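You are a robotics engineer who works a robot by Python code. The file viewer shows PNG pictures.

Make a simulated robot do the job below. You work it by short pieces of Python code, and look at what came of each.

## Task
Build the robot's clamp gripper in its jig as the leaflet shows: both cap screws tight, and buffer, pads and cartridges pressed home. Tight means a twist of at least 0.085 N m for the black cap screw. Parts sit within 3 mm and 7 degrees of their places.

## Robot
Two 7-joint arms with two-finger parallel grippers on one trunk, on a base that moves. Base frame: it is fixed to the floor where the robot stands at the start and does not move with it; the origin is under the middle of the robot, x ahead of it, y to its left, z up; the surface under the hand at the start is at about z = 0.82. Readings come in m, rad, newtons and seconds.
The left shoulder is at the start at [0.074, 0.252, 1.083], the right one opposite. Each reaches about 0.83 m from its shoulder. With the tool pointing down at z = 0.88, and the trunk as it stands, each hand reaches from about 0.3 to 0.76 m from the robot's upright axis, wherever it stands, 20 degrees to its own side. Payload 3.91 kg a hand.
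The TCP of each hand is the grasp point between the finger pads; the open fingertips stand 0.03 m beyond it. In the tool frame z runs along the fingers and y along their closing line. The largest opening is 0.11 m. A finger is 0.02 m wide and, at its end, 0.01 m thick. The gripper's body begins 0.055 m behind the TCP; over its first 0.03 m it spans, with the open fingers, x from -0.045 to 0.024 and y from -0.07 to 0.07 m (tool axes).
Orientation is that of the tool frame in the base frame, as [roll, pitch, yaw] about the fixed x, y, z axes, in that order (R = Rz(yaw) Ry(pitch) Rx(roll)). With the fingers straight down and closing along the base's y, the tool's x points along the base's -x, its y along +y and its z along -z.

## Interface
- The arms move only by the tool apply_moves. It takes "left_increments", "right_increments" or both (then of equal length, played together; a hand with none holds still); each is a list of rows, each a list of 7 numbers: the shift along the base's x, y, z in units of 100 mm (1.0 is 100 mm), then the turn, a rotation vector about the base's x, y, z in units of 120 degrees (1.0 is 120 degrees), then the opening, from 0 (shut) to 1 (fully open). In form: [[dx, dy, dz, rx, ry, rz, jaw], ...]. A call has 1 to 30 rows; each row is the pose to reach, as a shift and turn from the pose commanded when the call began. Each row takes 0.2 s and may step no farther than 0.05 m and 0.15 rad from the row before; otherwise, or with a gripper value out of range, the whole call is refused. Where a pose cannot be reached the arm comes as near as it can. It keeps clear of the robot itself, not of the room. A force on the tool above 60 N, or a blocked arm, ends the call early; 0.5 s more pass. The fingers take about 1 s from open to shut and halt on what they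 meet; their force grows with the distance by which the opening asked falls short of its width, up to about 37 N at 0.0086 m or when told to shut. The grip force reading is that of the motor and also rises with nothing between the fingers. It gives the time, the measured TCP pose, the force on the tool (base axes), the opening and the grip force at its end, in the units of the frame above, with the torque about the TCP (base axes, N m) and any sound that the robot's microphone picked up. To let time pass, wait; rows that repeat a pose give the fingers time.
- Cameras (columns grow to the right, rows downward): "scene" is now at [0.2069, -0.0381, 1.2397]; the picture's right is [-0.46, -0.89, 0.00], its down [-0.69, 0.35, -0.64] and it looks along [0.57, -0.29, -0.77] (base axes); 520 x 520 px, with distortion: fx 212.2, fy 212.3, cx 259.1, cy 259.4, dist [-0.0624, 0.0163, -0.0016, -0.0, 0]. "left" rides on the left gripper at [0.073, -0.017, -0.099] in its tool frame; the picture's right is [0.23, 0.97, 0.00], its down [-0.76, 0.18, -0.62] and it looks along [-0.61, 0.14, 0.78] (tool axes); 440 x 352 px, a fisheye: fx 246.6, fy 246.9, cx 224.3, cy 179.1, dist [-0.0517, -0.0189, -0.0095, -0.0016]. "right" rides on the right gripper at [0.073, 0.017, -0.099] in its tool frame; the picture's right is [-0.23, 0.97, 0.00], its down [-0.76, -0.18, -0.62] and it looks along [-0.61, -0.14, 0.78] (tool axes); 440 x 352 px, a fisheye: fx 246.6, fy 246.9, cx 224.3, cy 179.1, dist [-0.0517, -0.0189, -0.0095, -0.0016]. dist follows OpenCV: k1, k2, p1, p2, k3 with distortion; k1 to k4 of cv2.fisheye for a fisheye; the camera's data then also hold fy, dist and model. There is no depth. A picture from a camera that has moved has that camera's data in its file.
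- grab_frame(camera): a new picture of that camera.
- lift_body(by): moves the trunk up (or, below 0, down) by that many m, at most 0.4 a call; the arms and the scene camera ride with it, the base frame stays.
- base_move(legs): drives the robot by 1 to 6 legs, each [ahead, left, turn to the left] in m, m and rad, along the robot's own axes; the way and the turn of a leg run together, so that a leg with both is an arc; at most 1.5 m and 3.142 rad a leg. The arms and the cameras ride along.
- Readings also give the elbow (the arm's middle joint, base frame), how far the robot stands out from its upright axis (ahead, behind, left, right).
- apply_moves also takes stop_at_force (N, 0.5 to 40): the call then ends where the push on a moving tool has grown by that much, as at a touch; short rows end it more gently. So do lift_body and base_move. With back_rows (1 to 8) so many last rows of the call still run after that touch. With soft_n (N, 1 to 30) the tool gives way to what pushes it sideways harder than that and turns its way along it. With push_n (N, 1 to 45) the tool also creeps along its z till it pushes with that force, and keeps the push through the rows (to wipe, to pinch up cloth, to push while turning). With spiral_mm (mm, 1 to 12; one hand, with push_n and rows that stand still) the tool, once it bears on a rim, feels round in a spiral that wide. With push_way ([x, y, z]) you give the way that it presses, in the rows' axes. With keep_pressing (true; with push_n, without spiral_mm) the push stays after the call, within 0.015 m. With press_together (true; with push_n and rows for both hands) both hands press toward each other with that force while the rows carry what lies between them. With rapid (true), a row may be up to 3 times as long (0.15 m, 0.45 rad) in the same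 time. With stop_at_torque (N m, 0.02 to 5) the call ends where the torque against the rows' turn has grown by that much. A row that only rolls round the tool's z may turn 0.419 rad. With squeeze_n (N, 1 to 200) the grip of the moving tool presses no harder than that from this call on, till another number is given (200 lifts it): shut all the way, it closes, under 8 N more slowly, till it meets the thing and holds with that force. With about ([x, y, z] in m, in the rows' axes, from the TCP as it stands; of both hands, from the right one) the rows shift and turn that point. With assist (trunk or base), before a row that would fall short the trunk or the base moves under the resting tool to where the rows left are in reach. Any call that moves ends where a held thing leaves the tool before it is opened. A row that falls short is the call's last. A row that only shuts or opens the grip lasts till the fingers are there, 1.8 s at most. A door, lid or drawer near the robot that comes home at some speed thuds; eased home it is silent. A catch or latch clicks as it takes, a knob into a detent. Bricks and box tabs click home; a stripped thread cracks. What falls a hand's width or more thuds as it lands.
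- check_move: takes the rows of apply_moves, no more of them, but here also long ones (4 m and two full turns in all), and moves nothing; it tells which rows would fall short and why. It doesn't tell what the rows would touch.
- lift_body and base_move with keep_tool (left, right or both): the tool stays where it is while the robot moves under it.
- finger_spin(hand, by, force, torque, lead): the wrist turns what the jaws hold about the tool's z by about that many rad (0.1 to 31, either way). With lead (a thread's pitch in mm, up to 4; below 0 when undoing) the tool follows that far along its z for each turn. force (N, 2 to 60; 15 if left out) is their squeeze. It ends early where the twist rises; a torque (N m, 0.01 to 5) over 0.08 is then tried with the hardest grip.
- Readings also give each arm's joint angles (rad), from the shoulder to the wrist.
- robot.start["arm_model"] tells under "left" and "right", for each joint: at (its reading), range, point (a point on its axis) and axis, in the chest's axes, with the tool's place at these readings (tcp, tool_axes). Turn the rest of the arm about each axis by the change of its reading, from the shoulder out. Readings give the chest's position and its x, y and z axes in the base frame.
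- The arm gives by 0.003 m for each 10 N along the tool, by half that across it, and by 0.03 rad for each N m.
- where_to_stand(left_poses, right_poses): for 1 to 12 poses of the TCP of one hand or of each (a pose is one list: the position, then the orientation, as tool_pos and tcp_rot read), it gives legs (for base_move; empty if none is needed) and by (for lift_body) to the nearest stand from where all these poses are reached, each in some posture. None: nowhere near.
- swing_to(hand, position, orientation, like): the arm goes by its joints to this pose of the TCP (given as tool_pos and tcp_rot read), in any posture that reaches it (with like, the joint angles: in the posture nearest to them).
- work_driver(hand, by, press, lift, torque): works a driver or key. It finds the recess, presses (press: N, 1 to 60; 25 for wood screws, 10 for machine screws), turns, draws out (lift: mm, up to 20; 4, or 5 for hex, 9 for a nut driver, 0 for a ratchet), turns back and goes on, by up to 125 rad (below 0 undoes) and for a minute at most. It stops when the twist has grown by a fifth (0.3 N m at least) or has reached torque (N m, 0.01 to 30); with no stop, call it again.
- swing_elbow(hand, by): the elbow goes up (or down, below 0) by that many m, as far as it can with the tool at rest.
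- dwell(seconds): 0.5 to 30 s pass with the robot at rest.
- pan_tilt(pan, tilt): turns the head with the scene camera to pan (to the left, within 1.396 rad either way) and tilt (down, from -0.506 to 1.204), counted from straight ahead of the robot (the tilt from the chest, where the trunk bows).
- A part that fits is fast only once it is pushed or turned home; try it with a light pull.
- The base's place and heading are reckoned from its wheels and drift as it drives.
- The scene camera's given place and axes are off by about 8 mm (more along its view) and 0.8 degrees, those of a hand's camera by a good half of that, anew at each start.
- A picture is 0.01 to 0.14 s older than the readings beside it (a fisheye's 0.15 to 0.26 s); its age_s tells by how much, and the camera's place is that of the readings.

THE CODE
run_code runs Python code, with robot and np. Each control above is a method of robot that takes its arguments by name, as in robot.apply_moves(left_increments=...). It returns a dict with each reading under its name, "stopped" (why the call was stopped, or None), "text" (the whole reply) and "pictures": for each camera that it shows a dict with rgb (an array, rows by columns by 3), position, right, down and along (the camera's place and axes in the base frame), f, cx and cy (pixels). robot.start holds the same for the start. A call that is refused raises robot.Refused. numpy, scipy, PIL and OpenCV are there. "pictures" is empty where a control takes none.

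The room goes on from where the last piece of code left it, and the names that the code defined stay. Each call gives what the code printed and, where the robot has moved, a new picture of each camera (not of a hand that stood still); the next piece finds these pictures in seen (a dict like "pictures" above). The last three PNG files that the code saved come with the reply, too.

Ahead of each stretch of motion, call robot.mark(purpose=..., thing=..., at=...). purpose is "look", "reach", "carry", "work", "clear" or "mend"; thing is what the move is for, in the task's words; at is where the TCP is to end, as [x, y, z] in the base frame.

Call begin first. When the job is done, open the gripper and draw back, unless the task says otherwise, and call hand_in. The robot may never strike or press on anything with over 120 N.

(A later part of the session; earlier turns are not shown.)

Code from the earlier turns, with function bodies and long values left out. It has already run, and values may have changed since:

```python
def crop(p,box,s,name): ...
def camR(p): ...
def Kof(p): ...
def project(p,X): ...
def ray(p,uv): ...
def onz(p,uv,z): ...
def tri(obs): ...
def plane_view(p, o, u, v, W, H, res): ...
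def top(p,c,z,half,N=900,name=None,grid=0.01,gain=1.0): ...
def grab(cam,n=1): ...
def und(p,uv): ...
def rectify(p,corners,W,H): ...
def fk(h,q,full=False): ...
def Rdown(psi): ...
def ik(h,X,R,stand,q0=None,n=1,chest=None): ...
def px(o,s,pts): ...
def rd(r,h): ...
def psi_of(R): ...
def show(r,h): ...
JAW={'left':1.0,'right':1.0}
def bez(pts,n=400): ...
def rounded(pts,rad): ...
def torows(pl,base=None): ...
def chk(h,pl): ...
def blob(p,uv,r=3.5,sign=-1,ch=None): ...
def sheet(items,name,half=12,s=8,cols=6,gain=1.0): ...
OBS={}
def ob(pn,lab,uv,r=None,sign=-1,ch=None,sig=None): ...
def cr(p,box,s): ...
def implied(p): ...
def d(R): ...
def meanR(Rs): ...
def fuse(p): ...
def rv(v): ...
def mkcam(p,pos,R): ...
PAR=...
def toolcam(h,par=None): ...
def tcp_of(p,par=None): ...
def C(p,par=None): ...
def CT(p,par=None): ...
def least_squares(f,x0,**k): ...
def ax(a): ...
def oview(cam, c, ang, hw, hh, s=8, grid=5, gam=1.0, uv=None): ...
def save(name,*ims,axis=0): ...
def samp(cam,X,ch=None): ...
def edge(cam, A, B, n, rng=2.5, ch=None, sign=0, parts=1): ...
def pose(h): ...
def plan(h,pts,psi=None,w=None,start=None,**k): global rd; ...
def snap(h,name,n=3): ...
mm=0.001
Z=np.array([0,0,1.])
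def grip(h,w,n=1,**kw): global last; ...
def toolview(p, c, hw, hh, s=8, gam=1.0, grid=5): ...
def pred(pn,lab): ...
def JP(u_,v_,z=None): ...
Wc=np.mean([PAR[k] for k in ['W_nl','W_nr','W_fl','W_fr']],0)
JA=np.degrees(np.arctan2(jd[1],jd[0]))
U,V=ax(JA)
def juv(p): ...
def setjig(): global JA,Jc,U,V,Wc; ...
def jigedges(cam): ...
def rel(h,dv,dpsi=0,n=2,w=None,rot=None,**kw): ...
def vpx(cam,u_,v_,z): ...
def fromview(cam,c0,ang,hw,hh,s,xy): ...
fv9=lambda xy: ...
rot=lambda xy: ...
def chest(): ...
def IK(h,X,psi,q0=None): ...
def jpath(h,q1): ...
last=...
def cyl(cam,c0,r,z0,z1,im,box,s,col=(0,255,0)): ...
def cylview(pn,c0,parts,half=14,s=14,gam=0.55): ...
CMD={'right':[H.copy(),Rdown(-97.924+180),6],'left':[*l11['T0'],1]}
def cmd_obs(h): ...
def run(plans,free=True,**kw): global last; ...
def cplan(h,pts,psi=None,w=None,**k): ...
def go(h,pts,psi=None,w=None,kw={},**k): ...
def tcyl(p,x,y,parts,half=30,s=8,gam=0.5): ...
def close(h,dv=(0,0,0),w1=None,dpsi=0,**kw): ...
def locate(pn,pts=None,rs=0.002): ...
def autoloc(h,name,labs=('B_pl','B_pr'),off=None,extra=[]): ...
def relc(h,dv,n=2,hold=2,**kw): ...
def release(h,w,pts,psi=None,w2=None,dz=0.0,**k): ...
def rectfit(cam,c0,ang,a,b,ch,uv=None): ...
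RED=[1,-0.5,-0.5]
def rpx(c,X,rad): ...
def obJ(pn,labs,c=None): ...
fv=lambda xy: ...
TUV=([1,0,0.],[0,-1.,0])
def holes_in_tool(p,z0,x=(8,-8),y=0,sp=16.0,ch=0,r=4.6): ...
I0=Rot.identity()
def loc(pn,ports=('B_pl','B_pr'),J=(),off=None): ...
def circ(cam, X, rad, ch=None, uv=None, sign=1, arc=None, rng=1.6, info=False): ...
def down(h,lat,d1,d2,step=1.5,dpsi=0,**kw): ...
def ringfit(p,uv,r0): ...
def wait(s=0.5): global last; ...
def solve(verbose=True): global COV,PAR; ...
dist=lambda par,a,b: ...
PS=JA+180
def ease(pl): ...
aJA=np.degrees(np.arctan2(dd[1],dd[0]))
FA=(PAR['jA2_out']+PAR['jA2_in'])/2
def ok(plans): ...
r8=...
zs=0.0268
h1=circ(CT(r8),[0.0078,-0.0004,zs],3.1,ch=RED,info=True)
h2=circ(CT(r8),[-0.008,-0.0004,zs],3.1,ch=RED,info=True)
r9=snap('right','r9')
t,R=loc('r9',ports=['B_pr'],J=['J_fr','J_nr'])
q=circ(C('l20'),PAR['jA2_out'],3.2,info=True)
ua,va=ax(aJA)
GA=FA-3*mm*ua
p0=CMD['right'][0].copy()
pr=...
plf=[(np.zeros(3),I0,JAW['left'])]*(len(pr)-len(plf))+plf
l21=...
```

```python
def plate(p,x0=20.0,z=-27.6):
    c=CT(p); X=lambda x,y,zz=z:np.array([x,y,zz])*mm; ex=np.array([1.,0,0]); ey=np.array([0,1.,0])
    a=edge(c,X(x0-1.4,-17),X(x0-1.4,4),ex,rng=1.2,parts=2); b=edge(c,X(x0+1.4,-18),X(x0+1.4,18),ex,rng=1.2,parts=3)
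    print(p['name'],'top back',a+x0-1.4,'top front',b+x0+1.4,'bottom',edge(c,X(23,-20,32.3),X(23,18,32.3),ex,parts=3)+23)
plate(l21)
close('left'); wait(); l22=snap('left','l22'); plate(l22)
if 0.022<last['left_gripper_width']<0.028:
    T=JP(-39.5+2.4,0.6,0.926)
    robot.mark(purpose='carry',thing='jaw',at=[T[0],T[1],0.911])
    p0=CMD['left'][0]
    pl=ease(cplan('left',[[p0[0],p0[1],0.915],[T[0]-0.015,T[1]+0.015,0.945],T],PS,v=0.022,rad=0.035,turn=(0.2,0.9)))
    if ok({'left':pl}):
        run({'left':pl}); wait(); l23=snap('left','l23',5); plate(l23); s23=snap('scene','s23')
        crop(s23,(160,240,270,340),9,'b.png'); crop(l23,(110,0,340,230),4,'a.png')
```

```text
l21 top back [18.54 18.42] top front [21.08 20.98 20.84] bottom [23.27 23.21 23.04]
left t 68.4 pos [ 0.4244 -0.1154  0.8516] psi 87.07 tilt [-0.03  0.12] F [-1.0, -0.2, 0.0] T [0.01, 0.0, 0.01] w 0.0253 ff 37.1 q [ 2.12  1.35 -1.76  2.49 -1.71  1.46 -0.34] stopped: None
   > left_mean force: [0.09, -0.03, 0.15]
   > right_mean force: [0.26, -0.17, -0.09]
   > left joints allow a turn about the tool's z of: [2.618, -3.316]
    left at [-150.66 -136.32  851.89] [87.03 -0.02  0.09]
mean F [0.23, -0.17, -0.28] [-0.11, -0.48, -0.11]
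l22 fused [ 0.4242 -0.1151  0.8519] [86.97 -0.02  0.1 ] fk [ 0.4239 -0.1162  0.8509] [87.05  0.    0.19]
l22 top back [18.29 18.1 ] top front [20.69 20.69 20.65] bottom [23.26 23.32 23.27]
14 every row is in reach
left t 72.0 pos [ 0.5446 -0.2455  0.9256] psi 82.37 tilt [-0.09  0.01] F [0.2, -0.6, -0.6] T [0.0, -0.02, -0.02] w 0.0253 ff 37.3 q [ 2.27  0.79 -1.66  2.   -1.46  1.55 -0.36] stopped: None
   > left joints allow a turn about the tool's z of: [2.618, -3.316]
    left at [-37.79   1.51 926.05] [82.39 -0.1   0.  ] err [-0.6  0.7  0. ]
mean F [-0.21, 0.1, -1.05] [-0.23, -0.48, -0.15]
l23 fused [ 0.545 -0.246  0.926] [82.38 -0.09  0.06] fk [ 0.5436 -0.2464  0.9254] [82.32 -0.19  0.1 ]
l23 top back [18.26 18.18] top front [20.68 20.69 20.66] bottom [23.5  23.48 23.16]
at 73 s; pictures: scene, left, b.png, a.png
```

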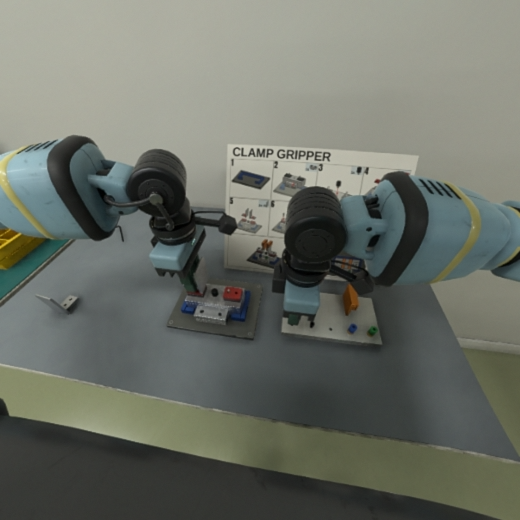

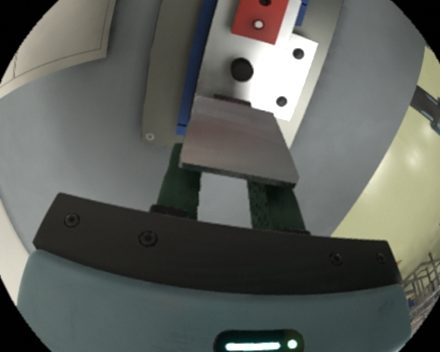

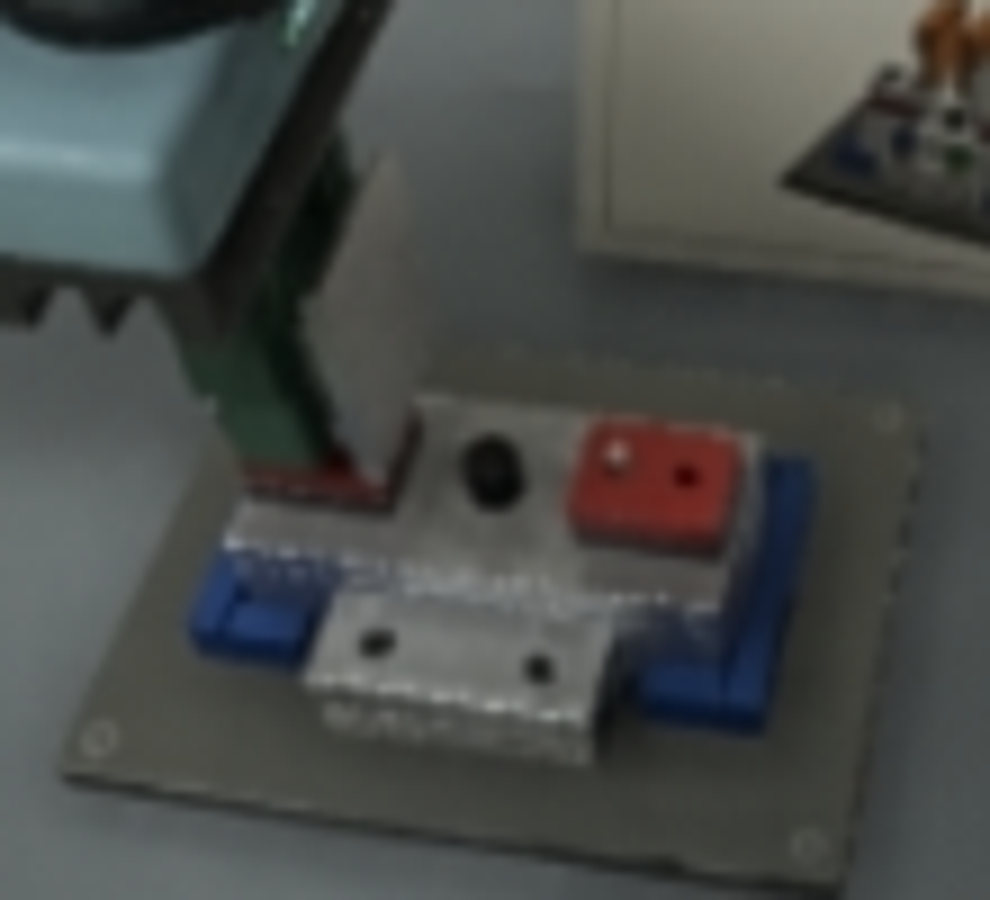

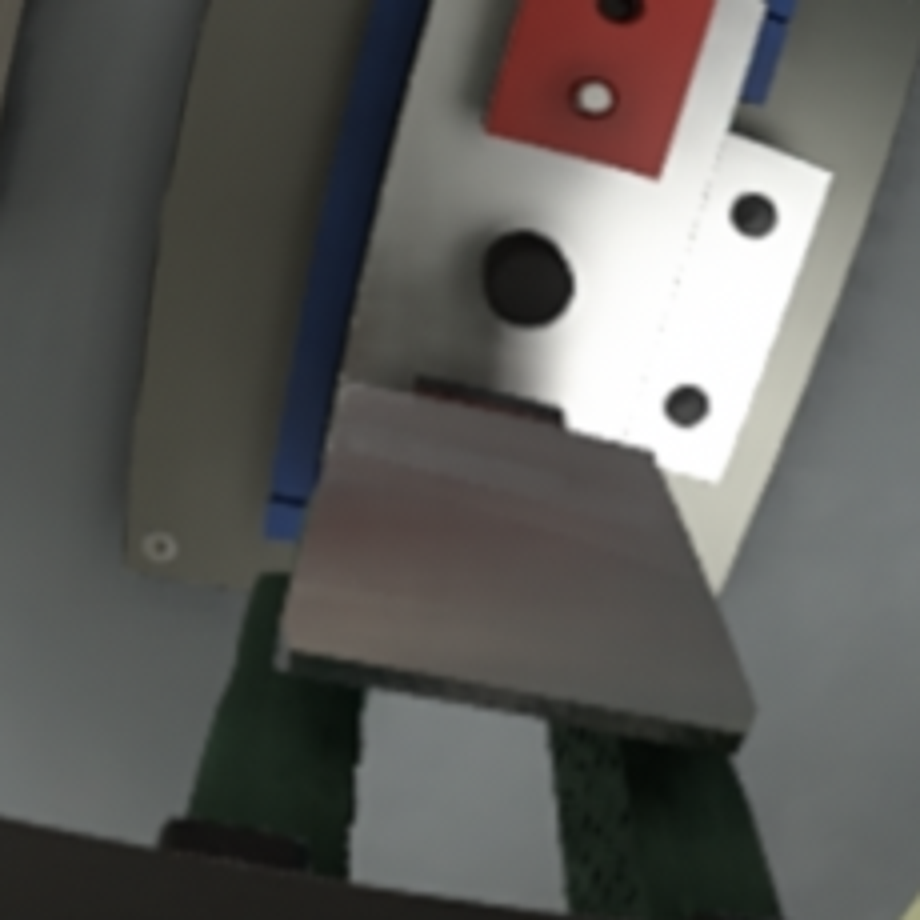

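```python
t,R=loc('l23',J=['J_fl'])
hA=np.array([6.0,0.15,32.3])*mm; e=juv(PAR['pinL'])-juv(t+R@hA); print(e)
if np.abs(e[:2]).max()<2.5:
    down('left',e[:2],-e[2]-3,-e[2]+7+2,dpsi=-0.35,stop_at_force=7); wait()
    l24=snap('left','l24'); t,R=loc('l24',ports=['B_pr'],J=['J_fl']); plate(l24); print(juv(t+R@hA))
```

```text
l23 located [-37.59   1.28 926.4 ] [82.4  -0.09  0.07] offset uvz [ 0.2 -0.1  0.4] res [[0.1, 0.1], [-0.1, -0.1], [0.0, 0.0]]
[ 0.14 -0.57 -8.6 ]
left t 75.1 pos [ 0.5441 -0.2468  0.9142] psi 81.85 tilt [-0.01  0.17] F [0.8, -1.0, 0.8] T [0.02, -0.03, -0.01] w 0.0253 ff 37.0 q [ 2.24  0.79 -1.67  2.   -1.49  1.53 -0.37] stopped: stopped in row 10 (left hand): the force on the tool changed by as much as was asked; the commanded pose now lies on the row's line, as far along as the tool got
   > left joints allow a turn about the tool's z of: [2.618, -3.316]
   > stopped in row 10 (left hand): the force on the tool changed by as much as was asked; the commanded pose now lies on the row's line, as far along as the tool got
    left at [-37.2    1.22 913.78] [81.86 -0.04  0.07] err [0. 0. 0.]
mean F [0.21, 0.15, 0.3] [0.37, 0.22, 0.12]
l24 fused [ 0.5447 -0.2465  0.9138] [81.86 -0.04  0.07] fk [ 0.5434 -0.2474  0.9126] [81.91 -0.17  0.11]
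l24 located [-36.7    0.73 913.62] [81.92 -0.04  0.09] offset uvz [ 0.6 -0.5 -0.2] res [[-0.0, -0.1], [0.1, 0.1]]
l24 top back [18.26 18.18] top front [20.68 20.71 20.66] bottom [23.43 23.44 23.19]
[-30.75   0.55 881.31]
at 76 s; pictures: scene, left
```

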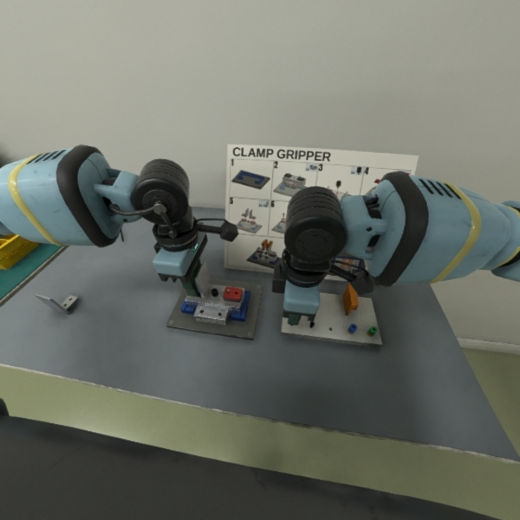

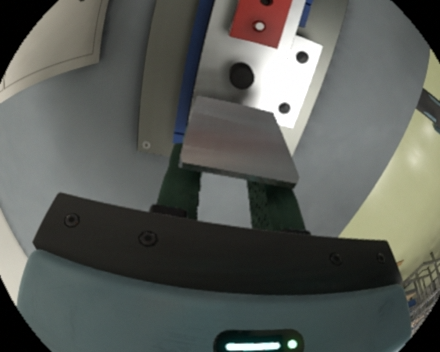

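```python
p0=CMD['left'][0].copy()
robot.mark(purpose='clear',thing='jaw',at=JP(-48,2,0.975).tolist())
run({'left':ease(release('left',0.038,[[p0[0],p0[1],0.945],JP(-48,2,0.975)],PS,0.042,v=0.022,rad=0.015))}); wait()
l25=snap('left','l25',5); s25=snap('scene','s25'); t,R=loc('l25',J=['J_fl'])
save('a.png',oview(l25['C'],JP(-20,0,0.8865),JA,50,30,10,gam=0.6),oview(l25['C'],JP(-20,0,0.941),JA,50,30,10,gam=0.6))
crop(s25,(20,240,270,340),5,'b.png')
print([blob(s25,OBS[('s10',k)][0],2.3,ch=0)-OBS[('s10',k)][0] for k in ['jB_in','jB_out']])
dd=PAR['jB_out']-PAR['jB_in']; aJB=np.degrees(np.arctan2(dd[1],dd[0])); FB=(PAR['jB_out']+PAR['jB_in'])/2; print(FB,aJB)
def longrows(h,wps):
    c=CMD[h]; ps0=psi_of(c[1]); return [[*((np.array(x)-c[0])*10),0,0,(ps-ps0)/120,0.4] for x,ps in wps]
print(robot.check_move(left_increments=longrows('left',[([FB[0],FB[1],0.96],aJB+180),([FB[0],FB[1],0.852],aJB+180),([FB[0],FB[1],0.97],aJB+180),(JP(40,0,1.0),PS),(JP(40,0,0.913),PS)]))['text'])
```

```text
left t 77.5 pos [ 0.5463 -0.2373  0.9732] psi 81.85 tilt [-0.01  0.17] F [-0.2, 0.1, 0.0] T [0.04, -0.02, 0.02] w 0.0414 ff 0.0 q [ 2.33  0.8  -1.59  1.98 -1.38  1.64 -0.4 ] stopped: None
   > left joints allow a turn about the tool's z of: [2.618, -3.491]
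    left at [-46.69   2.09 973.7 ] [81.89 -0.03  0.09] err [ 0.7  0.  -0.6]
mean F [0.13, 0.1, 0.02] [-0.09, -0.11, 0.32]
l25 fused [ 0.5469 -0.2373  0.9736] [81.9  -0.03  0.09] fk [ 0.5463 -0.2374  0.973 ] [82.01 -0.11  0.15]
l25 located [-46.27   2.   974.27] [81.89 -0.03  0.09] offset uvz [ 0.4 -0.1  0.7] res [[0.1, 0.1], [-0.0, -0.0], [-0.0, -0.0]]
[array([-0.3113, -0.0059]), array([-0.2047, -0.0526])]
[0.5347 0.0778 0.826 ] -12.262220451664811
every row is in reach
at 78 s; pictures: scene, left, a.png, b.png
```

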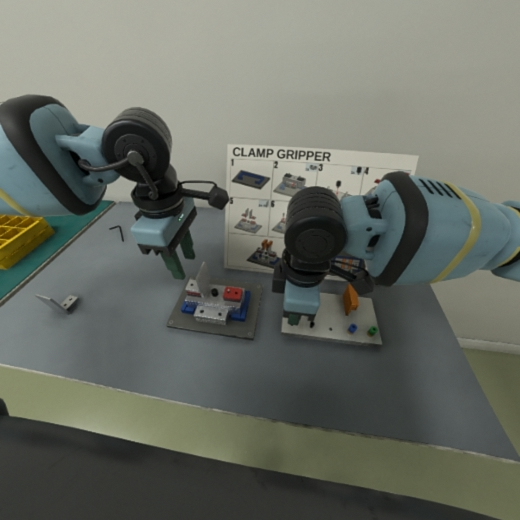

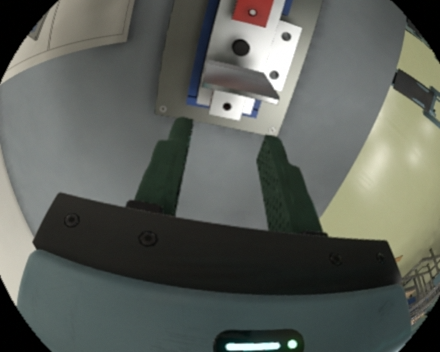

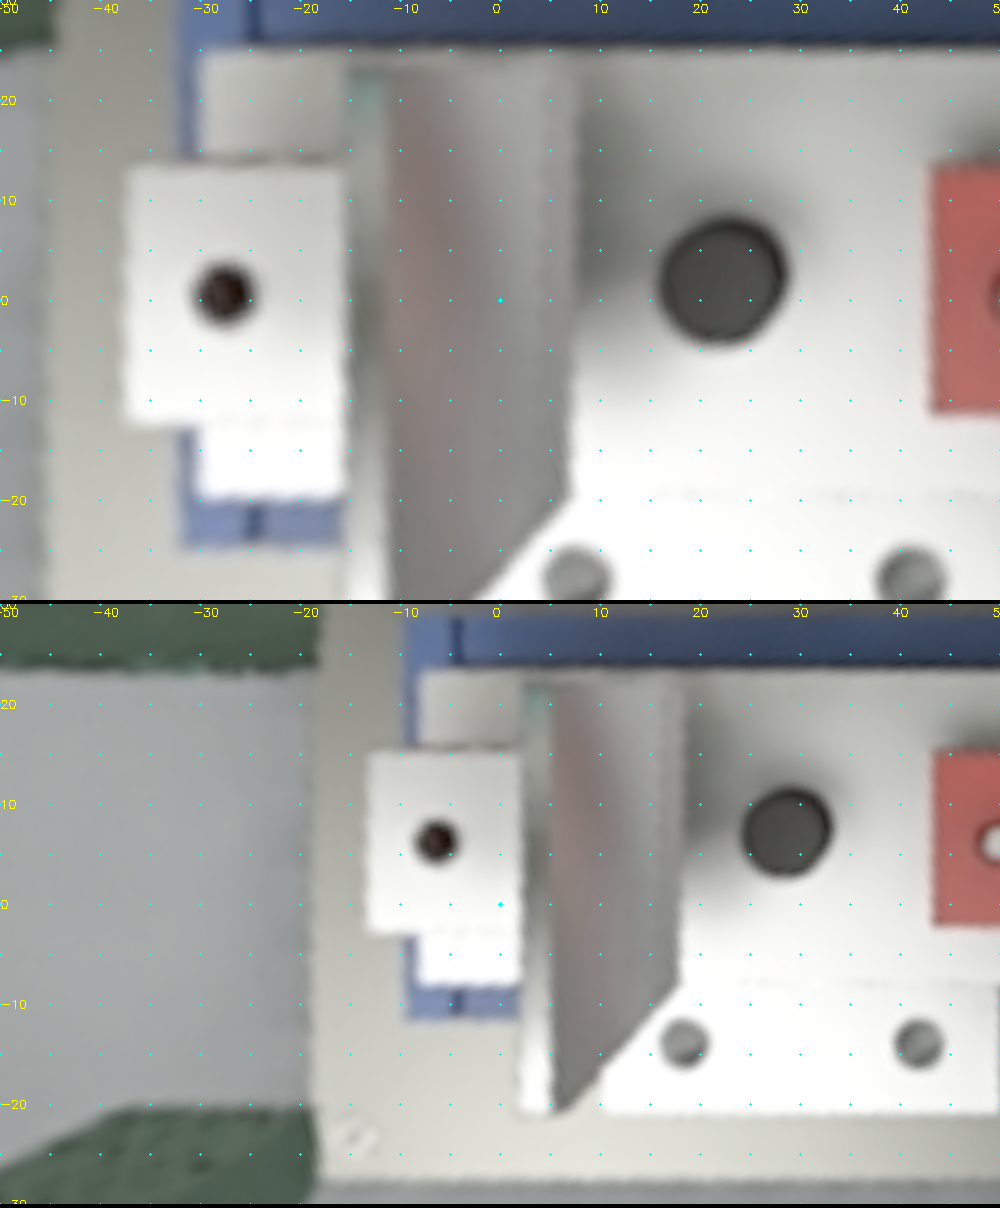

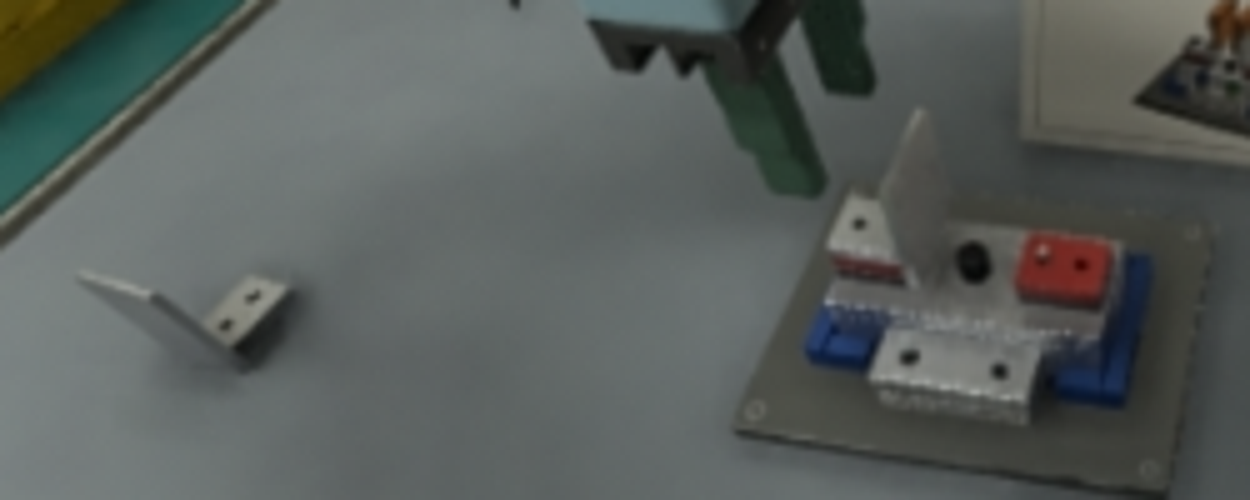

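```python
def onv(cam,uv,v_):
    r_=ray(cam,uv); t_=((Wc+v_*mm*V-cam['position'])@V)/(r_@V); return [juv(x) for x in cam['position']+r_*t_[:,None]]
crop(s25,(120,120,380,330),4,'b.png')
print(onv(C('s25'),[(229,193),(222,184),(219,208)],20),onv(C('s25'),[(273,285),(273,275),(284,230),(281,260)],-29))
ub,vb=ax(aJB); GB=FB-2*mm*ub
robot.mark(purpose='reach',thing='jaw',at=[GB[0],GB[1],0.852])
pl=ease(cplan('left',[[GB[0],GB[1]-0.02,0.96],[GB[0],GB[1],0.915]],aJB+180,0.04,v=0.035,rad=0.04,turn=(0,0.92)))
if ok({'left':pl}):
    run({'left':pl}); wait(); l26=snap('left','l26')
    a=circ(C('l26'),PAR['jB_in'],3.2,info=True); b=circ(C('l26'),PAR['jB_out'],3.2,info=True); print((a-PAR['jB_in'])*1000,(b-PAR['jB_out'])*1000)
    save('a.png',oview(C('l26'),FB,aJB,35,30,10)); print(rectfit(C('l26'),FB,aJB,18,13,None))
```

```text
[array([  52.2 ,   20.  , 1094.34]), array([  43.63,   20.  , 1107.31]), array([  33.94,   20.  , 1068.2 ])] [array([125.68, -29.  , 959.  ]), array([124.49, -29.  , 984.93]), array([ 134.45,  -29.  , 1075.84]), array([ 134.57,  -29.  , 1020.79])]
15 every row is in reach
left t 81.4 pos [0.5315 0.0781 0.9141] psi 167.68 tilt [0.3  0.32] F [-0.1, -0.7, 1.2] T [-0.03, 0.0, 0.03] w 0.0414 ff 0.0 q [ 2.23  1.56 -1.63  1.9  -1.56  1.62  0.26] stopped: None
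   > left joints allow a turn about the tool's z of: [3.142, -2.618]
    left at [-356.99  -56.51  914.56] [167.68   0.3    0.29] err [ 0.1 -0.6 -0.3]
mean F [0.05, -0.01, 0.01] [-0.11, 0.23, 0.23]
l26 fused [0.5318 0.0781 0.9146] [167.67   0.3    0.3 ] fk [0.531  0.0769 0.9133] [167.76   0.23   0.21]
circle [526.72  80.12 825.99] r 3.01
circle [542.06  76.49 825.99] r 3.19
[-0.0266  0.5534  0.    ] [-0.676   0.3985  0.    ]
{'v+': array([0.52, 0.13]), 'v-': array([0.69, 0.37]), 'u+': array([-0.66, -0.3 ]), 'u-': array([-2.29, -2.21])}
at 82 s; pictures: scene, left, b.png, a.png
```

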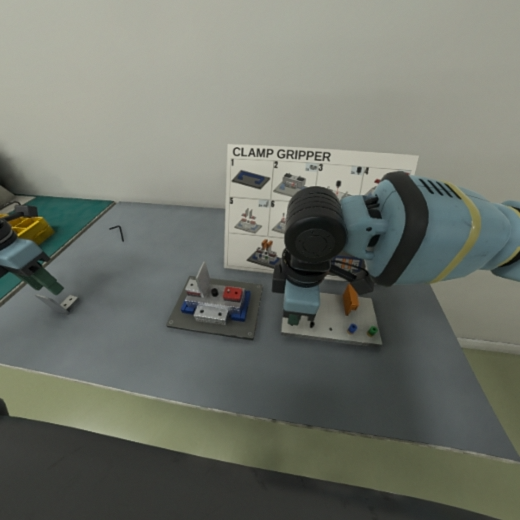

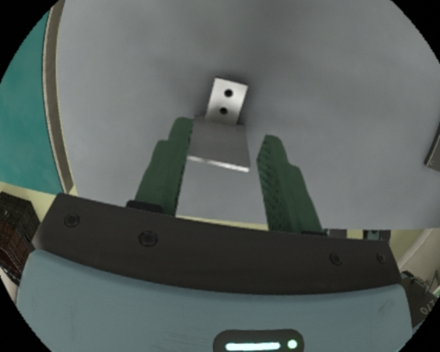

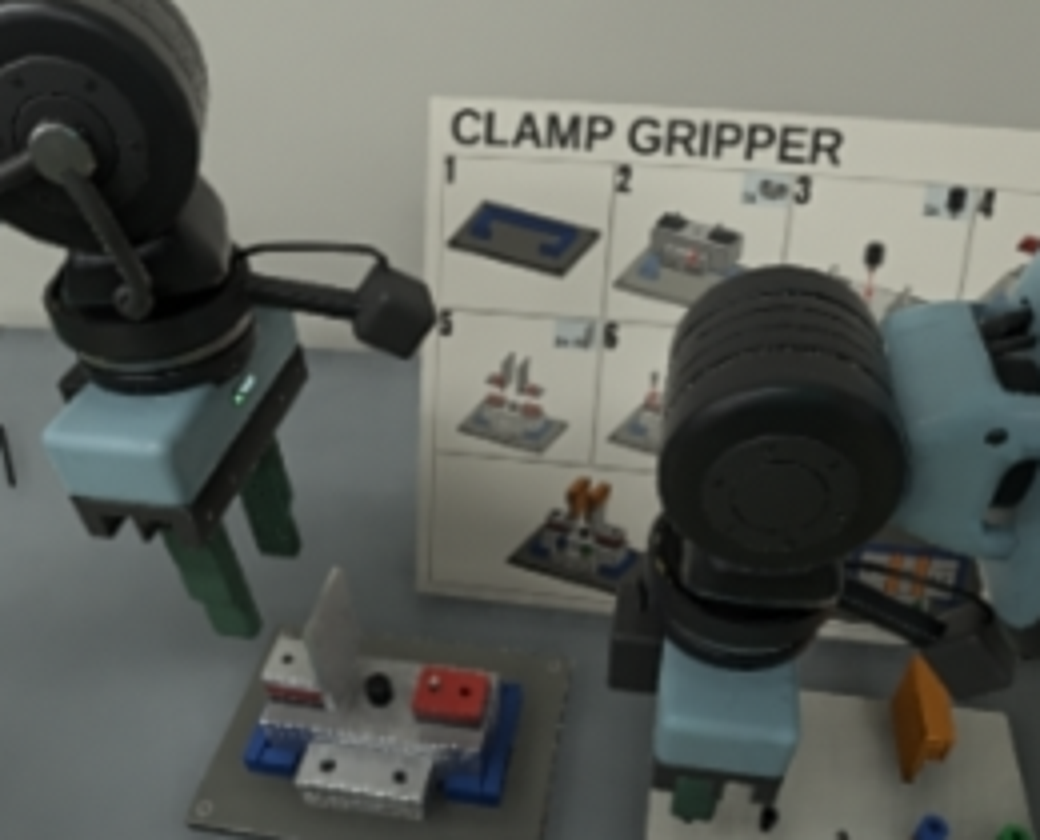

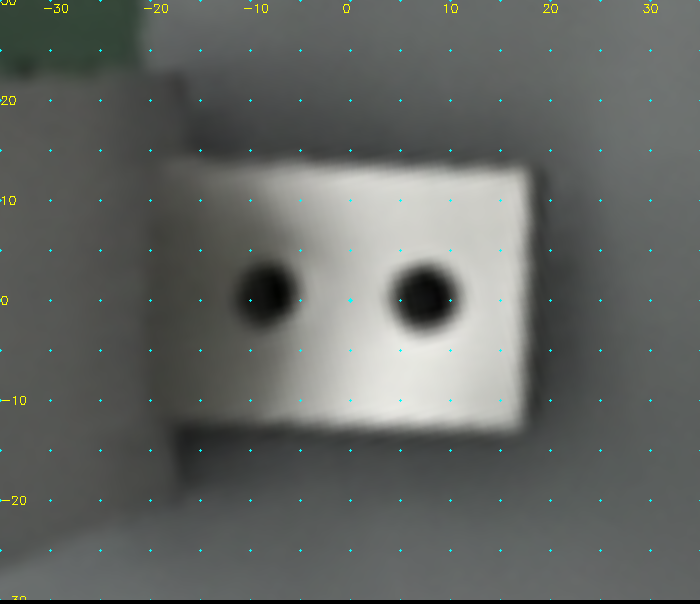

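```python
FB=(a+b)/2; aJB=-13.3; ub,vb=ax(aJB); GB=FB-2*mm*ub
save('c.png',oview(C('r10'),JP(208,10,0.8835),JA,50,55,7,gam=0.6))
plf=ease(cplan('left',[[GB[0],GB[1],0.885],[GB[0],GB[1],0.8520]],aJB+180,0.038,v=0.018,rad=0.02))
pr=ease(cplan('right',[JP(209.8,-29.6,0.897),JP(209.8,-29.6,0.879)],PS,0.018,v=0.015,rad=0.015,wspan=(0,0.4)))
if ok({'left':plf,'right':pr}):
    run({'left':plf,'right':pr}); wait(); l27=snap('left','l27'); r11=snap('right','r11',6)
    z0=l27['T0'][0][2]-0.826
    h1=circ(CT(l27),[0.010,0,z0],3.1,info=True); h2=circ(CT(l27),[-0.006,0,z0],3.1,info=True)
    save('a.png',toolview(l27,[0,0,z0],35,30,10,gam=0.7))
    save('b.png',cylview('r11',JP(169.8,-29.6),[(0.00425,0.842,0.847),(0.0025,0.8336,0.842)],half=22,s=12),cylview('r11',JP(209.8,-29.6),[(0.00425,0.842,0.847),(0.0025,0.8336,0.842)],half=22,s=12),axis=1)
```

```text
7 every row is in reach
left t 83.8 pos [0.5327 0.0788 0.8529] psi 166.76 tilt [ 0.19 -0.2 ] F [-0.7, -0.5, 0.0] T [0.04, -0.03, 0.01] w 0.0384 ff 0.0 q [ 2.1   1.55 -1.69  1.89 -1.61  1.45  0.24] stopped: None
   > left joints allow a turn about the tool's z of: [3.142, -2.618]
   > right joints allow a turn about the tool's z of: [2.967, -2.967]
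    left at [-357.68  -54.8   852.64] [166.79   0.18  -0.15] err [-0.   0.9  0.5]
right t 83.8 pos [ 0.4799 -0.4854  0.8804] psi 81.85 tilt [0.27 0.02] F [0.3, -0.2, 0.6] T [0.0, -0.01, -0.04] w 0.0194 ff 0.0 q [ 2.12  0.42 -1.62  1.96  1.56 -1.52 -0.03] stopped: None
   > left joints allow a turn about the tool's z of: [3.142, -2.618]
   > right joints allow a turn about the tool's z of: [2.967, -2.967]
    right at [208.61 -29.83 880.61] [81.86  0.26  0.01] err [-1.  -0.2  1.3]
mean F [-0.19, 0.01, -0.07] [-0.07, 0.41, -0.06]
l27 fused [0.5333 0.0783 0.8528] [166.79   0.19  -0.09] fk [0.5317 0.0774 0.8511] [166.83   0.16  -0.07]
r11 fused [ 0.4799 -0.4856  0.8808] [81.89  0.24  0.05] fk [ 0.479  -0.4858  0.8807] [81.85  0.25  0.11]
circle [ 9.67  0.23 26.84] r 3.31
circle [-6.26  0.15 26.84] r 3.13
at 84 s; pictures: scene, right, left, c.png, a.png, b.png
```

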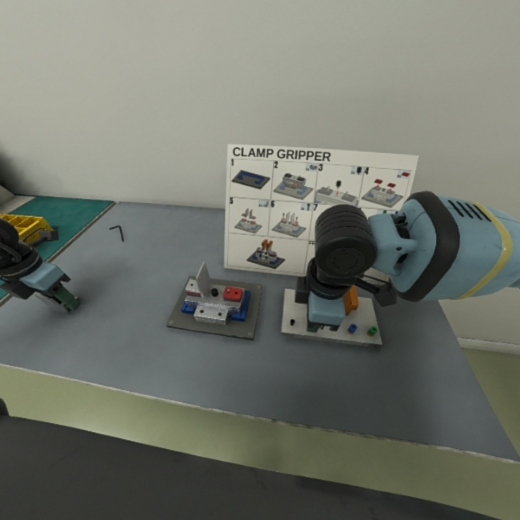

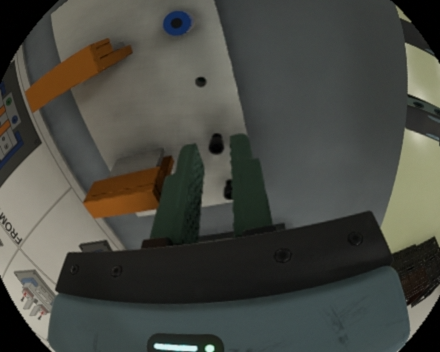

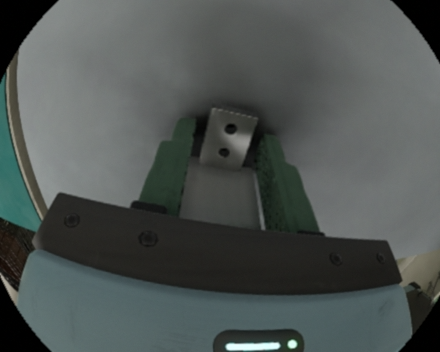

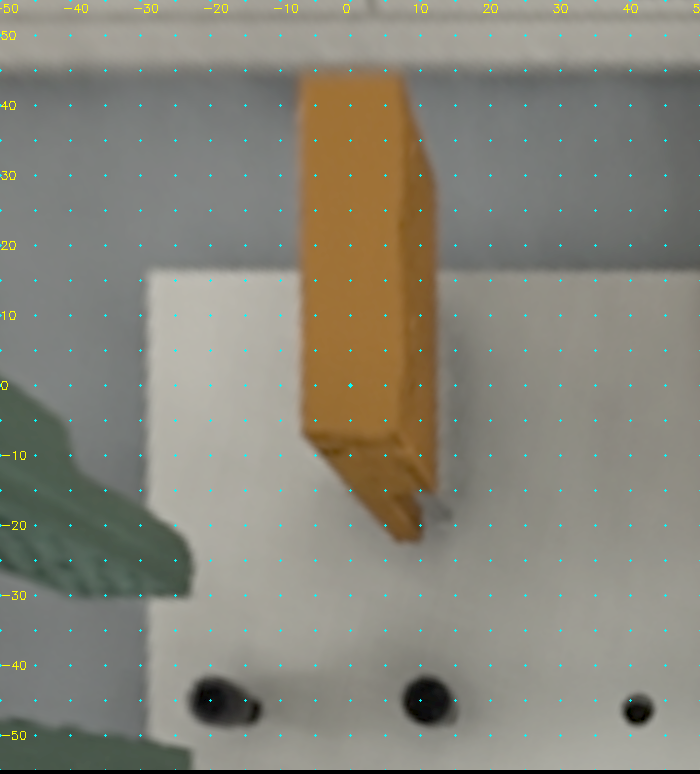

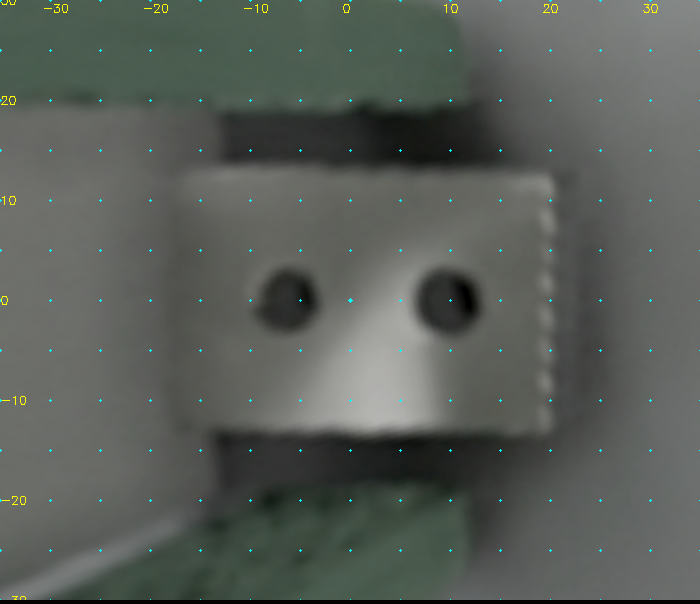

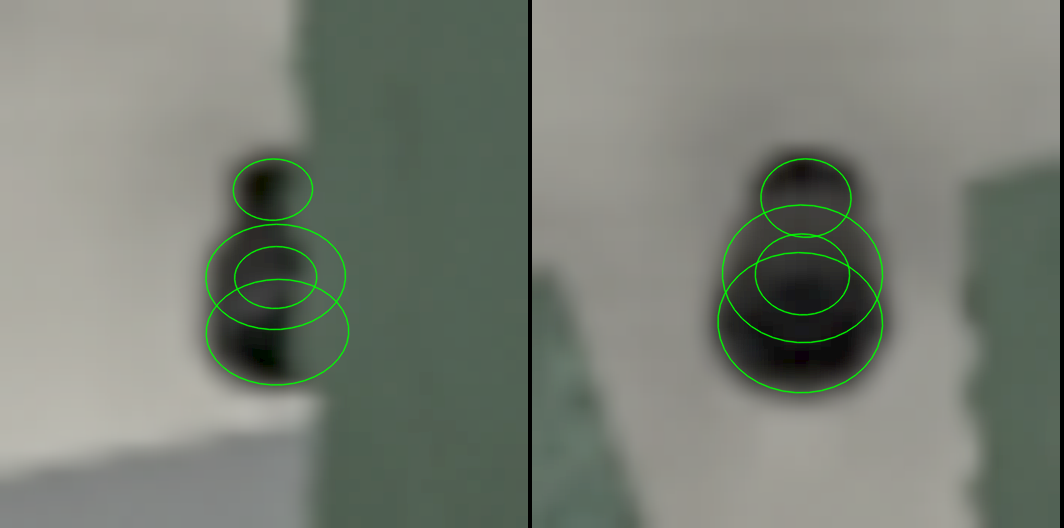

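```python
close('left',-0.6*mm*Z,0.034)
if 0.022<last['left_gripper_width']<0.028:
    T=JP(32.6+6.2,0.6,0.928)
    robot.mark(purpose='carry',thing='jaw',at=[T[0],T[1],0.914])
    p0=CMD['left'][0]
    pl=ease(cplan('left',[[p0[0],p0[1],0.93],JP(-130,-10,1.0),[T[0],T[1],1.0],T],PS,v=0.03,rad=0.04,turn=(0.12,0.75)))
    if ok({'left':pl}):
        run({'left':pl}); wait(); l28=snap('left','l28',5); s28=snap('scene','s28')
        zs=0.0265
        h1=circ(CT(l28),[0.010,0,zs],3.1,info=True); h2=circ(CT(l28),[-0.006,0,zs],3.1,info=True)
        crop(l28,(110,0,340,230),4,'a.png')
```

```text
left t 85.3 pos [0.5322 0.0794 0.851 ] psi 166.76 tilt [ 0.22 -0.09] F [0.9, 1.7, 0.2] T [0.02, -0.05, -0.02] w 0.0255 ff 37.0 q [ 2.1   1.55 -1.69  1.89 -1.61  1.44  0.24] stopped: None
   > left joints allow a turn about the tool's z of: [3.142, -2.618]
    left at [-357.81  -55.85  851.42] [166.75   0.2   -0.05]
22 every row is in reach
left t 90.0 pos [ 0.5324 -0.3221  0.9258] psi 82.02 tilt [-0.19 -0.26] F [-0.9, -0.3, -0.8] T [0.0, 0.01, -0.02] w 0.0256 ff 36.8 q [ 2.18  0.58 -1.56  1.94 -1.49  1.59 -0.22] stopped: None
   > left joints allow a turn about the tool's z of: [2.793, -3.142]
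    left at [ 39.2   -0.45 926.25] [82.   -0.14 -0.25] err [ 0.3 -0.8 -1.4]
mean F [-0.09, -0.11, -0.48] [-0.3, -0.54, 0.18]
l28 fused [ 0.5324 -0.3221  0.9264] [82.   -0.14 -0.25] fk [ 0.5323 -0.3212  0.9259] [82.04 -0.2  -0.28]
circle [ 9.57  0.44 26.5 ] r 2.97
circle [-7.77  0.31 26.5 ] r 1.96
at 91 s; pictures: scene, left, a.png
```

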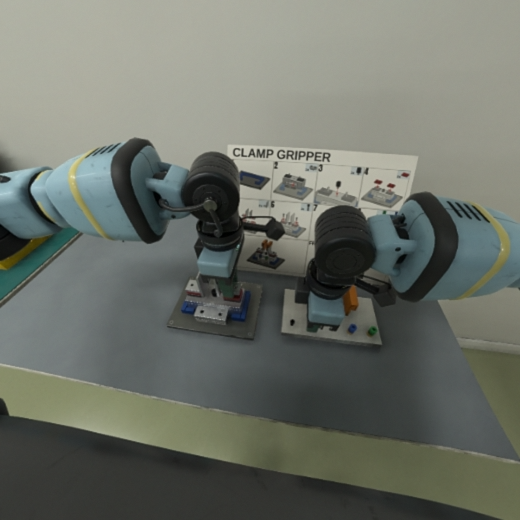

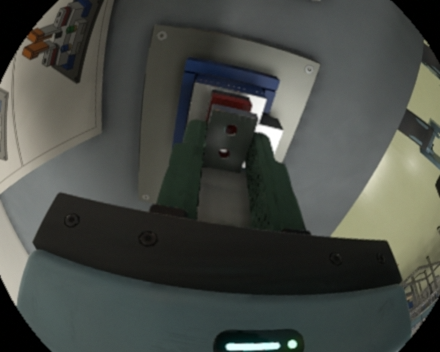

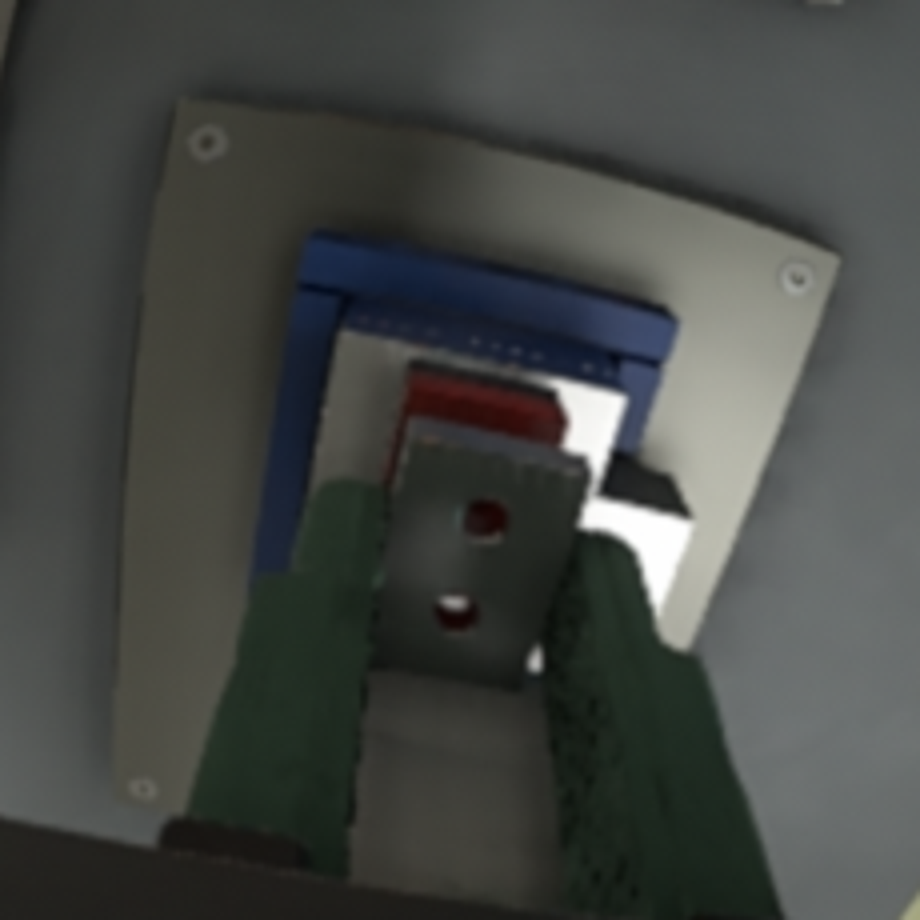

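```python
t,R=loc('l28',ports=[],J=['J_fl','J_fr','J_nr'])
hB=np.array([-6.15,0.25,33.5])*mm; e=juv(PAR['pinR'])-juv(t+R@hB); print(e)
if np.abs(e[:2]).max()<2.5:
    down('left',e[:2],-e[2]-3,-e[2]+6+2,dpsi=0,stop_at_force=7); wait()
    l29=snap('left','l29'); t,R=loc('l29',ports=[],J=['J_fr','J_nr']); print(juv(t+R@hB))
    crop(l29,(110,0,340,230),4,'a.png')
```

```text
l28 located [ 39.62  -0.51 927.38] [82.21 -0.14 -0.3 ] offset uvz [ 0.3 -0.   0.9] res [[-0.0, -0.2], [-0.2, 0.7], [0.4, -0.6]]
[-1.06  1.41 -8.37]
left t 92.6 pos [ 0.5337 -0.3207  0.9123] psi 82.02 tilt [-0.04 -0.05] F [-1.8, -0.8, 2.6] T [-0.1, 0.02, 0.0] w 0.0256 ff 36.6 q [ 2.16  0.58 -1.58  1.93 -1.52  1.58 -0.22] stopped: None
   > left joints allow a turn about the tool's z of: [2.793, -3.142]
    left at [ 37.37   1.45 913.12] [82.07 -0.03 -0.05]
mean F [-2.37, 0.21, 2.67] [-0.12, -0.19, 0.41]
l29 fused [ 0.5346 -0.3204  0.9131] [82.12 -0.1   0.03] fk [ 0.5344 -0.3206  0.9127] [82.11 -0.17 -0.07]
l29 located [ 38.72   0.61 914.02] [82.28 -0.08  0.02] offset uvz [ 1.4 -0.9  0.9] res [[-0.0, 0.4], [0.2, -0.4]]
[ 32.57   0.29 880.52]
at 93 s; pictures: scene, left, a.png
```

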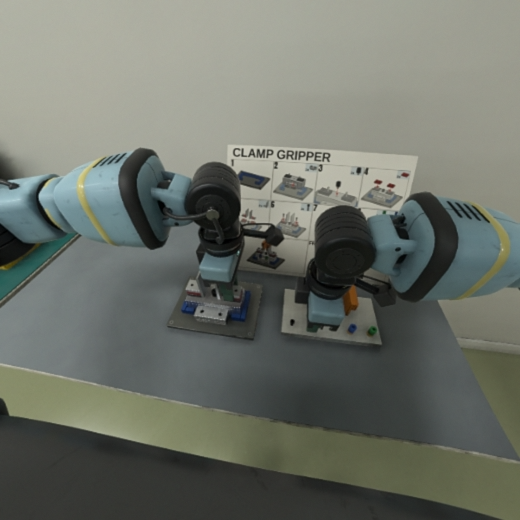

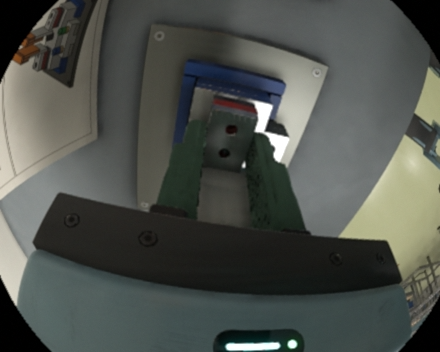

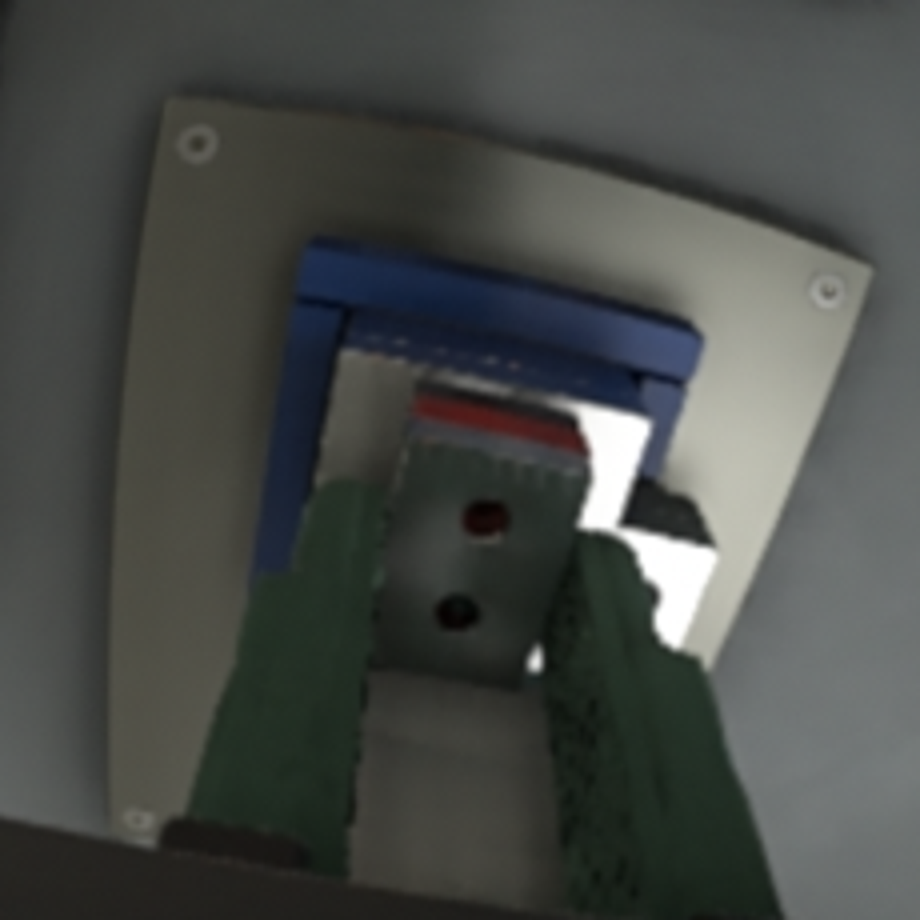

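```python
def release2(h,w,dv,pts,psi=None,w2=None,**k):
    c=CMD[h]; j=w/0.11; dv=np.array(dv,float); JAW[h]=j
    rest=plan(h,pts,psi,w2,start=(c[0]+dv,c[1]),**k)
    return ([(dv,I0,0.0)] if np.linalg.norm(dv)>0 else [])+[(dv,I0,j)]+[(a+dv,b,c_) for a,b,c_ in rest]
p0=CMD['left'][0].copy()
robot.mark(purpose='clear',thing='jaw',at=[0.47,0.02,1.0])
run({'left':ease(release2('left',0.038,-0.5*mm*V+1*mm*Z,[[p0[0],p0[1],0.96],JP(38,0,0.992)],PS,0.045,v=0.022,rad=0.015))}); wait()
l30=snap('left','l30',5); t,R=loc('l30',J=['J_fl','J_fr','J_nr'])
save('a.png',oview(l30['C'],JP(20,0,0.888),JA,50,30,10,gam=0.6),oview(l30['C'],JP(0,0,0.942),JA,50,30,10,gam=0.6))
print(juv(circ(l30['C'],JP(48.5,0.6,0.888),3.1,info=True)))
pl=ease(cplan('left',[[0.47,0.02,1.0]],PS,v=0.04))
if ok({'left':pl}): run({'left':pl})
s30=snap('scene','s30'); crop(s30,(160,240,270,340),9,'b.png')
for ps in [PS,PS-90,PS+90]:
    print(ps,robot.check_move(right_increments=longrows('right',[(JP(170,-30,1.0),PS),(JP(-47.5,0.6,1.0),ps),(JP(-47.5,0.6,0.915),ps)]))['text'],IK('right',JP(-47.5,0.6,0.92),ps))
```

```text
left t 95.4 pos [ 0.5326 -0.32    0.9909] psi 82.14 tilt [ 0.03 -0.06] F [-0.1, 0.1, 0.8] T [-0.02, -0.04, -0.03] w 0.0446 ff 0.0 q [ 2.27  0.57 -1.47  1.9  -1.38  1.7  -0.23] stopped: None
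   > left joints allow a turn about the tool's z of: [2.793, -3.316]
    left at [ 36.91  -0.99 991.66] [82.08 -0.   -0.06] err [-0.9 -0.8 -0.3]
mean F [0.01, -0.07, -0.26] [0.47, 0.28, -0.11]
l30 fused [ 0.5321 -0.3196  0.9914] [82.08 -0.01 -0.06] fk [ 0.5331 -0.3199  0.9913] [82.03 -0.03 -0.07]
l30 located [ 37.76   0.37 991.24] [81.74 -0.12 -0.33] offset uvz [ 0.9  1.5 -0.2] res [[1.1, 0.8], [0.6, 0.7], [-1.9, -3.1], [-0.4, 1.1], [-0.4, -0.7]]
circle [ 532.65 -331.77  888.  ] r 3.05
[ 48.87   1.12 888.  ]
12 every row is in reach
left t 98.6 pos [0.4687 0.0208 0.9981] psi 82.02 tilt [ 0.03 -0.06] F [0.9, 0.2, 1.2] T [0.01, 0.01, 0.01] w 0.0446 ff 0.0 q [ 2.25  1.59 -1.35  2.15 -1.37  1.87 -0.98] stopped: None
   > left joints allow a turn about the tool's z of: [1.92, -3.84]
    left at [-291.79 -110.77  999.01] [82.02  0.04 -0.1 ] err [-0.8 -0.9 -0.8]
82.02655807258678 right hand would fall short: row 2, 3 (row 2: the arm would meet the robot's body; short by 0.06 m and 0.0 rad; no clear posture reaches the last pose from here; it does with the base 0.071 m ahead and 0.071 to the left; it does with the tool turned by [0.262, -0.035, 0.0] rad about the base axes; with assist the robot looks for a place from which the rows are in reach) (array([ 2.1858, -0.4014, -1.578 ,  0.9521,  1.6486, -1.5788, -0.2115]), np.float64(0.1355073751394534), np.float64(3.0401459127915587e-11), array([ 0.4111, -0.516 ,  1.1044]))
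-7.973441927413219 right hand would fall short: row 2, 3 (row 2: the arm would meet the robot's body; short by 0.063 m and 0.454 rad; no clear posture reaches the last pose from here; it does with the base 0.071 m ahead and 0.071 to the left; it does with the tool turned by [0.262, -0.035, 0.0] rad about the base axes; with assist the robot looks for a place from which the rows are in reach) (array([ 2.1855, -0.4014, -1.5775,  0.9522,  1.6481, -1.5789,  1.3594]), np.float64(0.14534124557409578), np.float64(8.57980353430321e-12), array([ 0.4111, -0.516 ,  1.1044]))
172.0265580725868 right hand would fall short: row 2, 3 (row 2: the arm would meet the robot's body; short by 0.055 m and 0.384 rad; no clear posture reaches the last pose from here; it does with the base 0.071 m ahead and 0.071 to the left; it does with the tool turned by [0.262, -0.035, 0.0] rad about the base axes; with assist the robot looks for a place from which the rows are in reach) (array([ 2.1857, -0.4014, -1.5778,  0.9518,  1.6484, -1.5789, -1.7826]), np.float64(0.13807264492352775), np.float64(6.112887973586112e-13), array([ 0.4111, -0.516 ,  1.1044]))
at 99 s; pictures: scene, left, a.png, b.png
```

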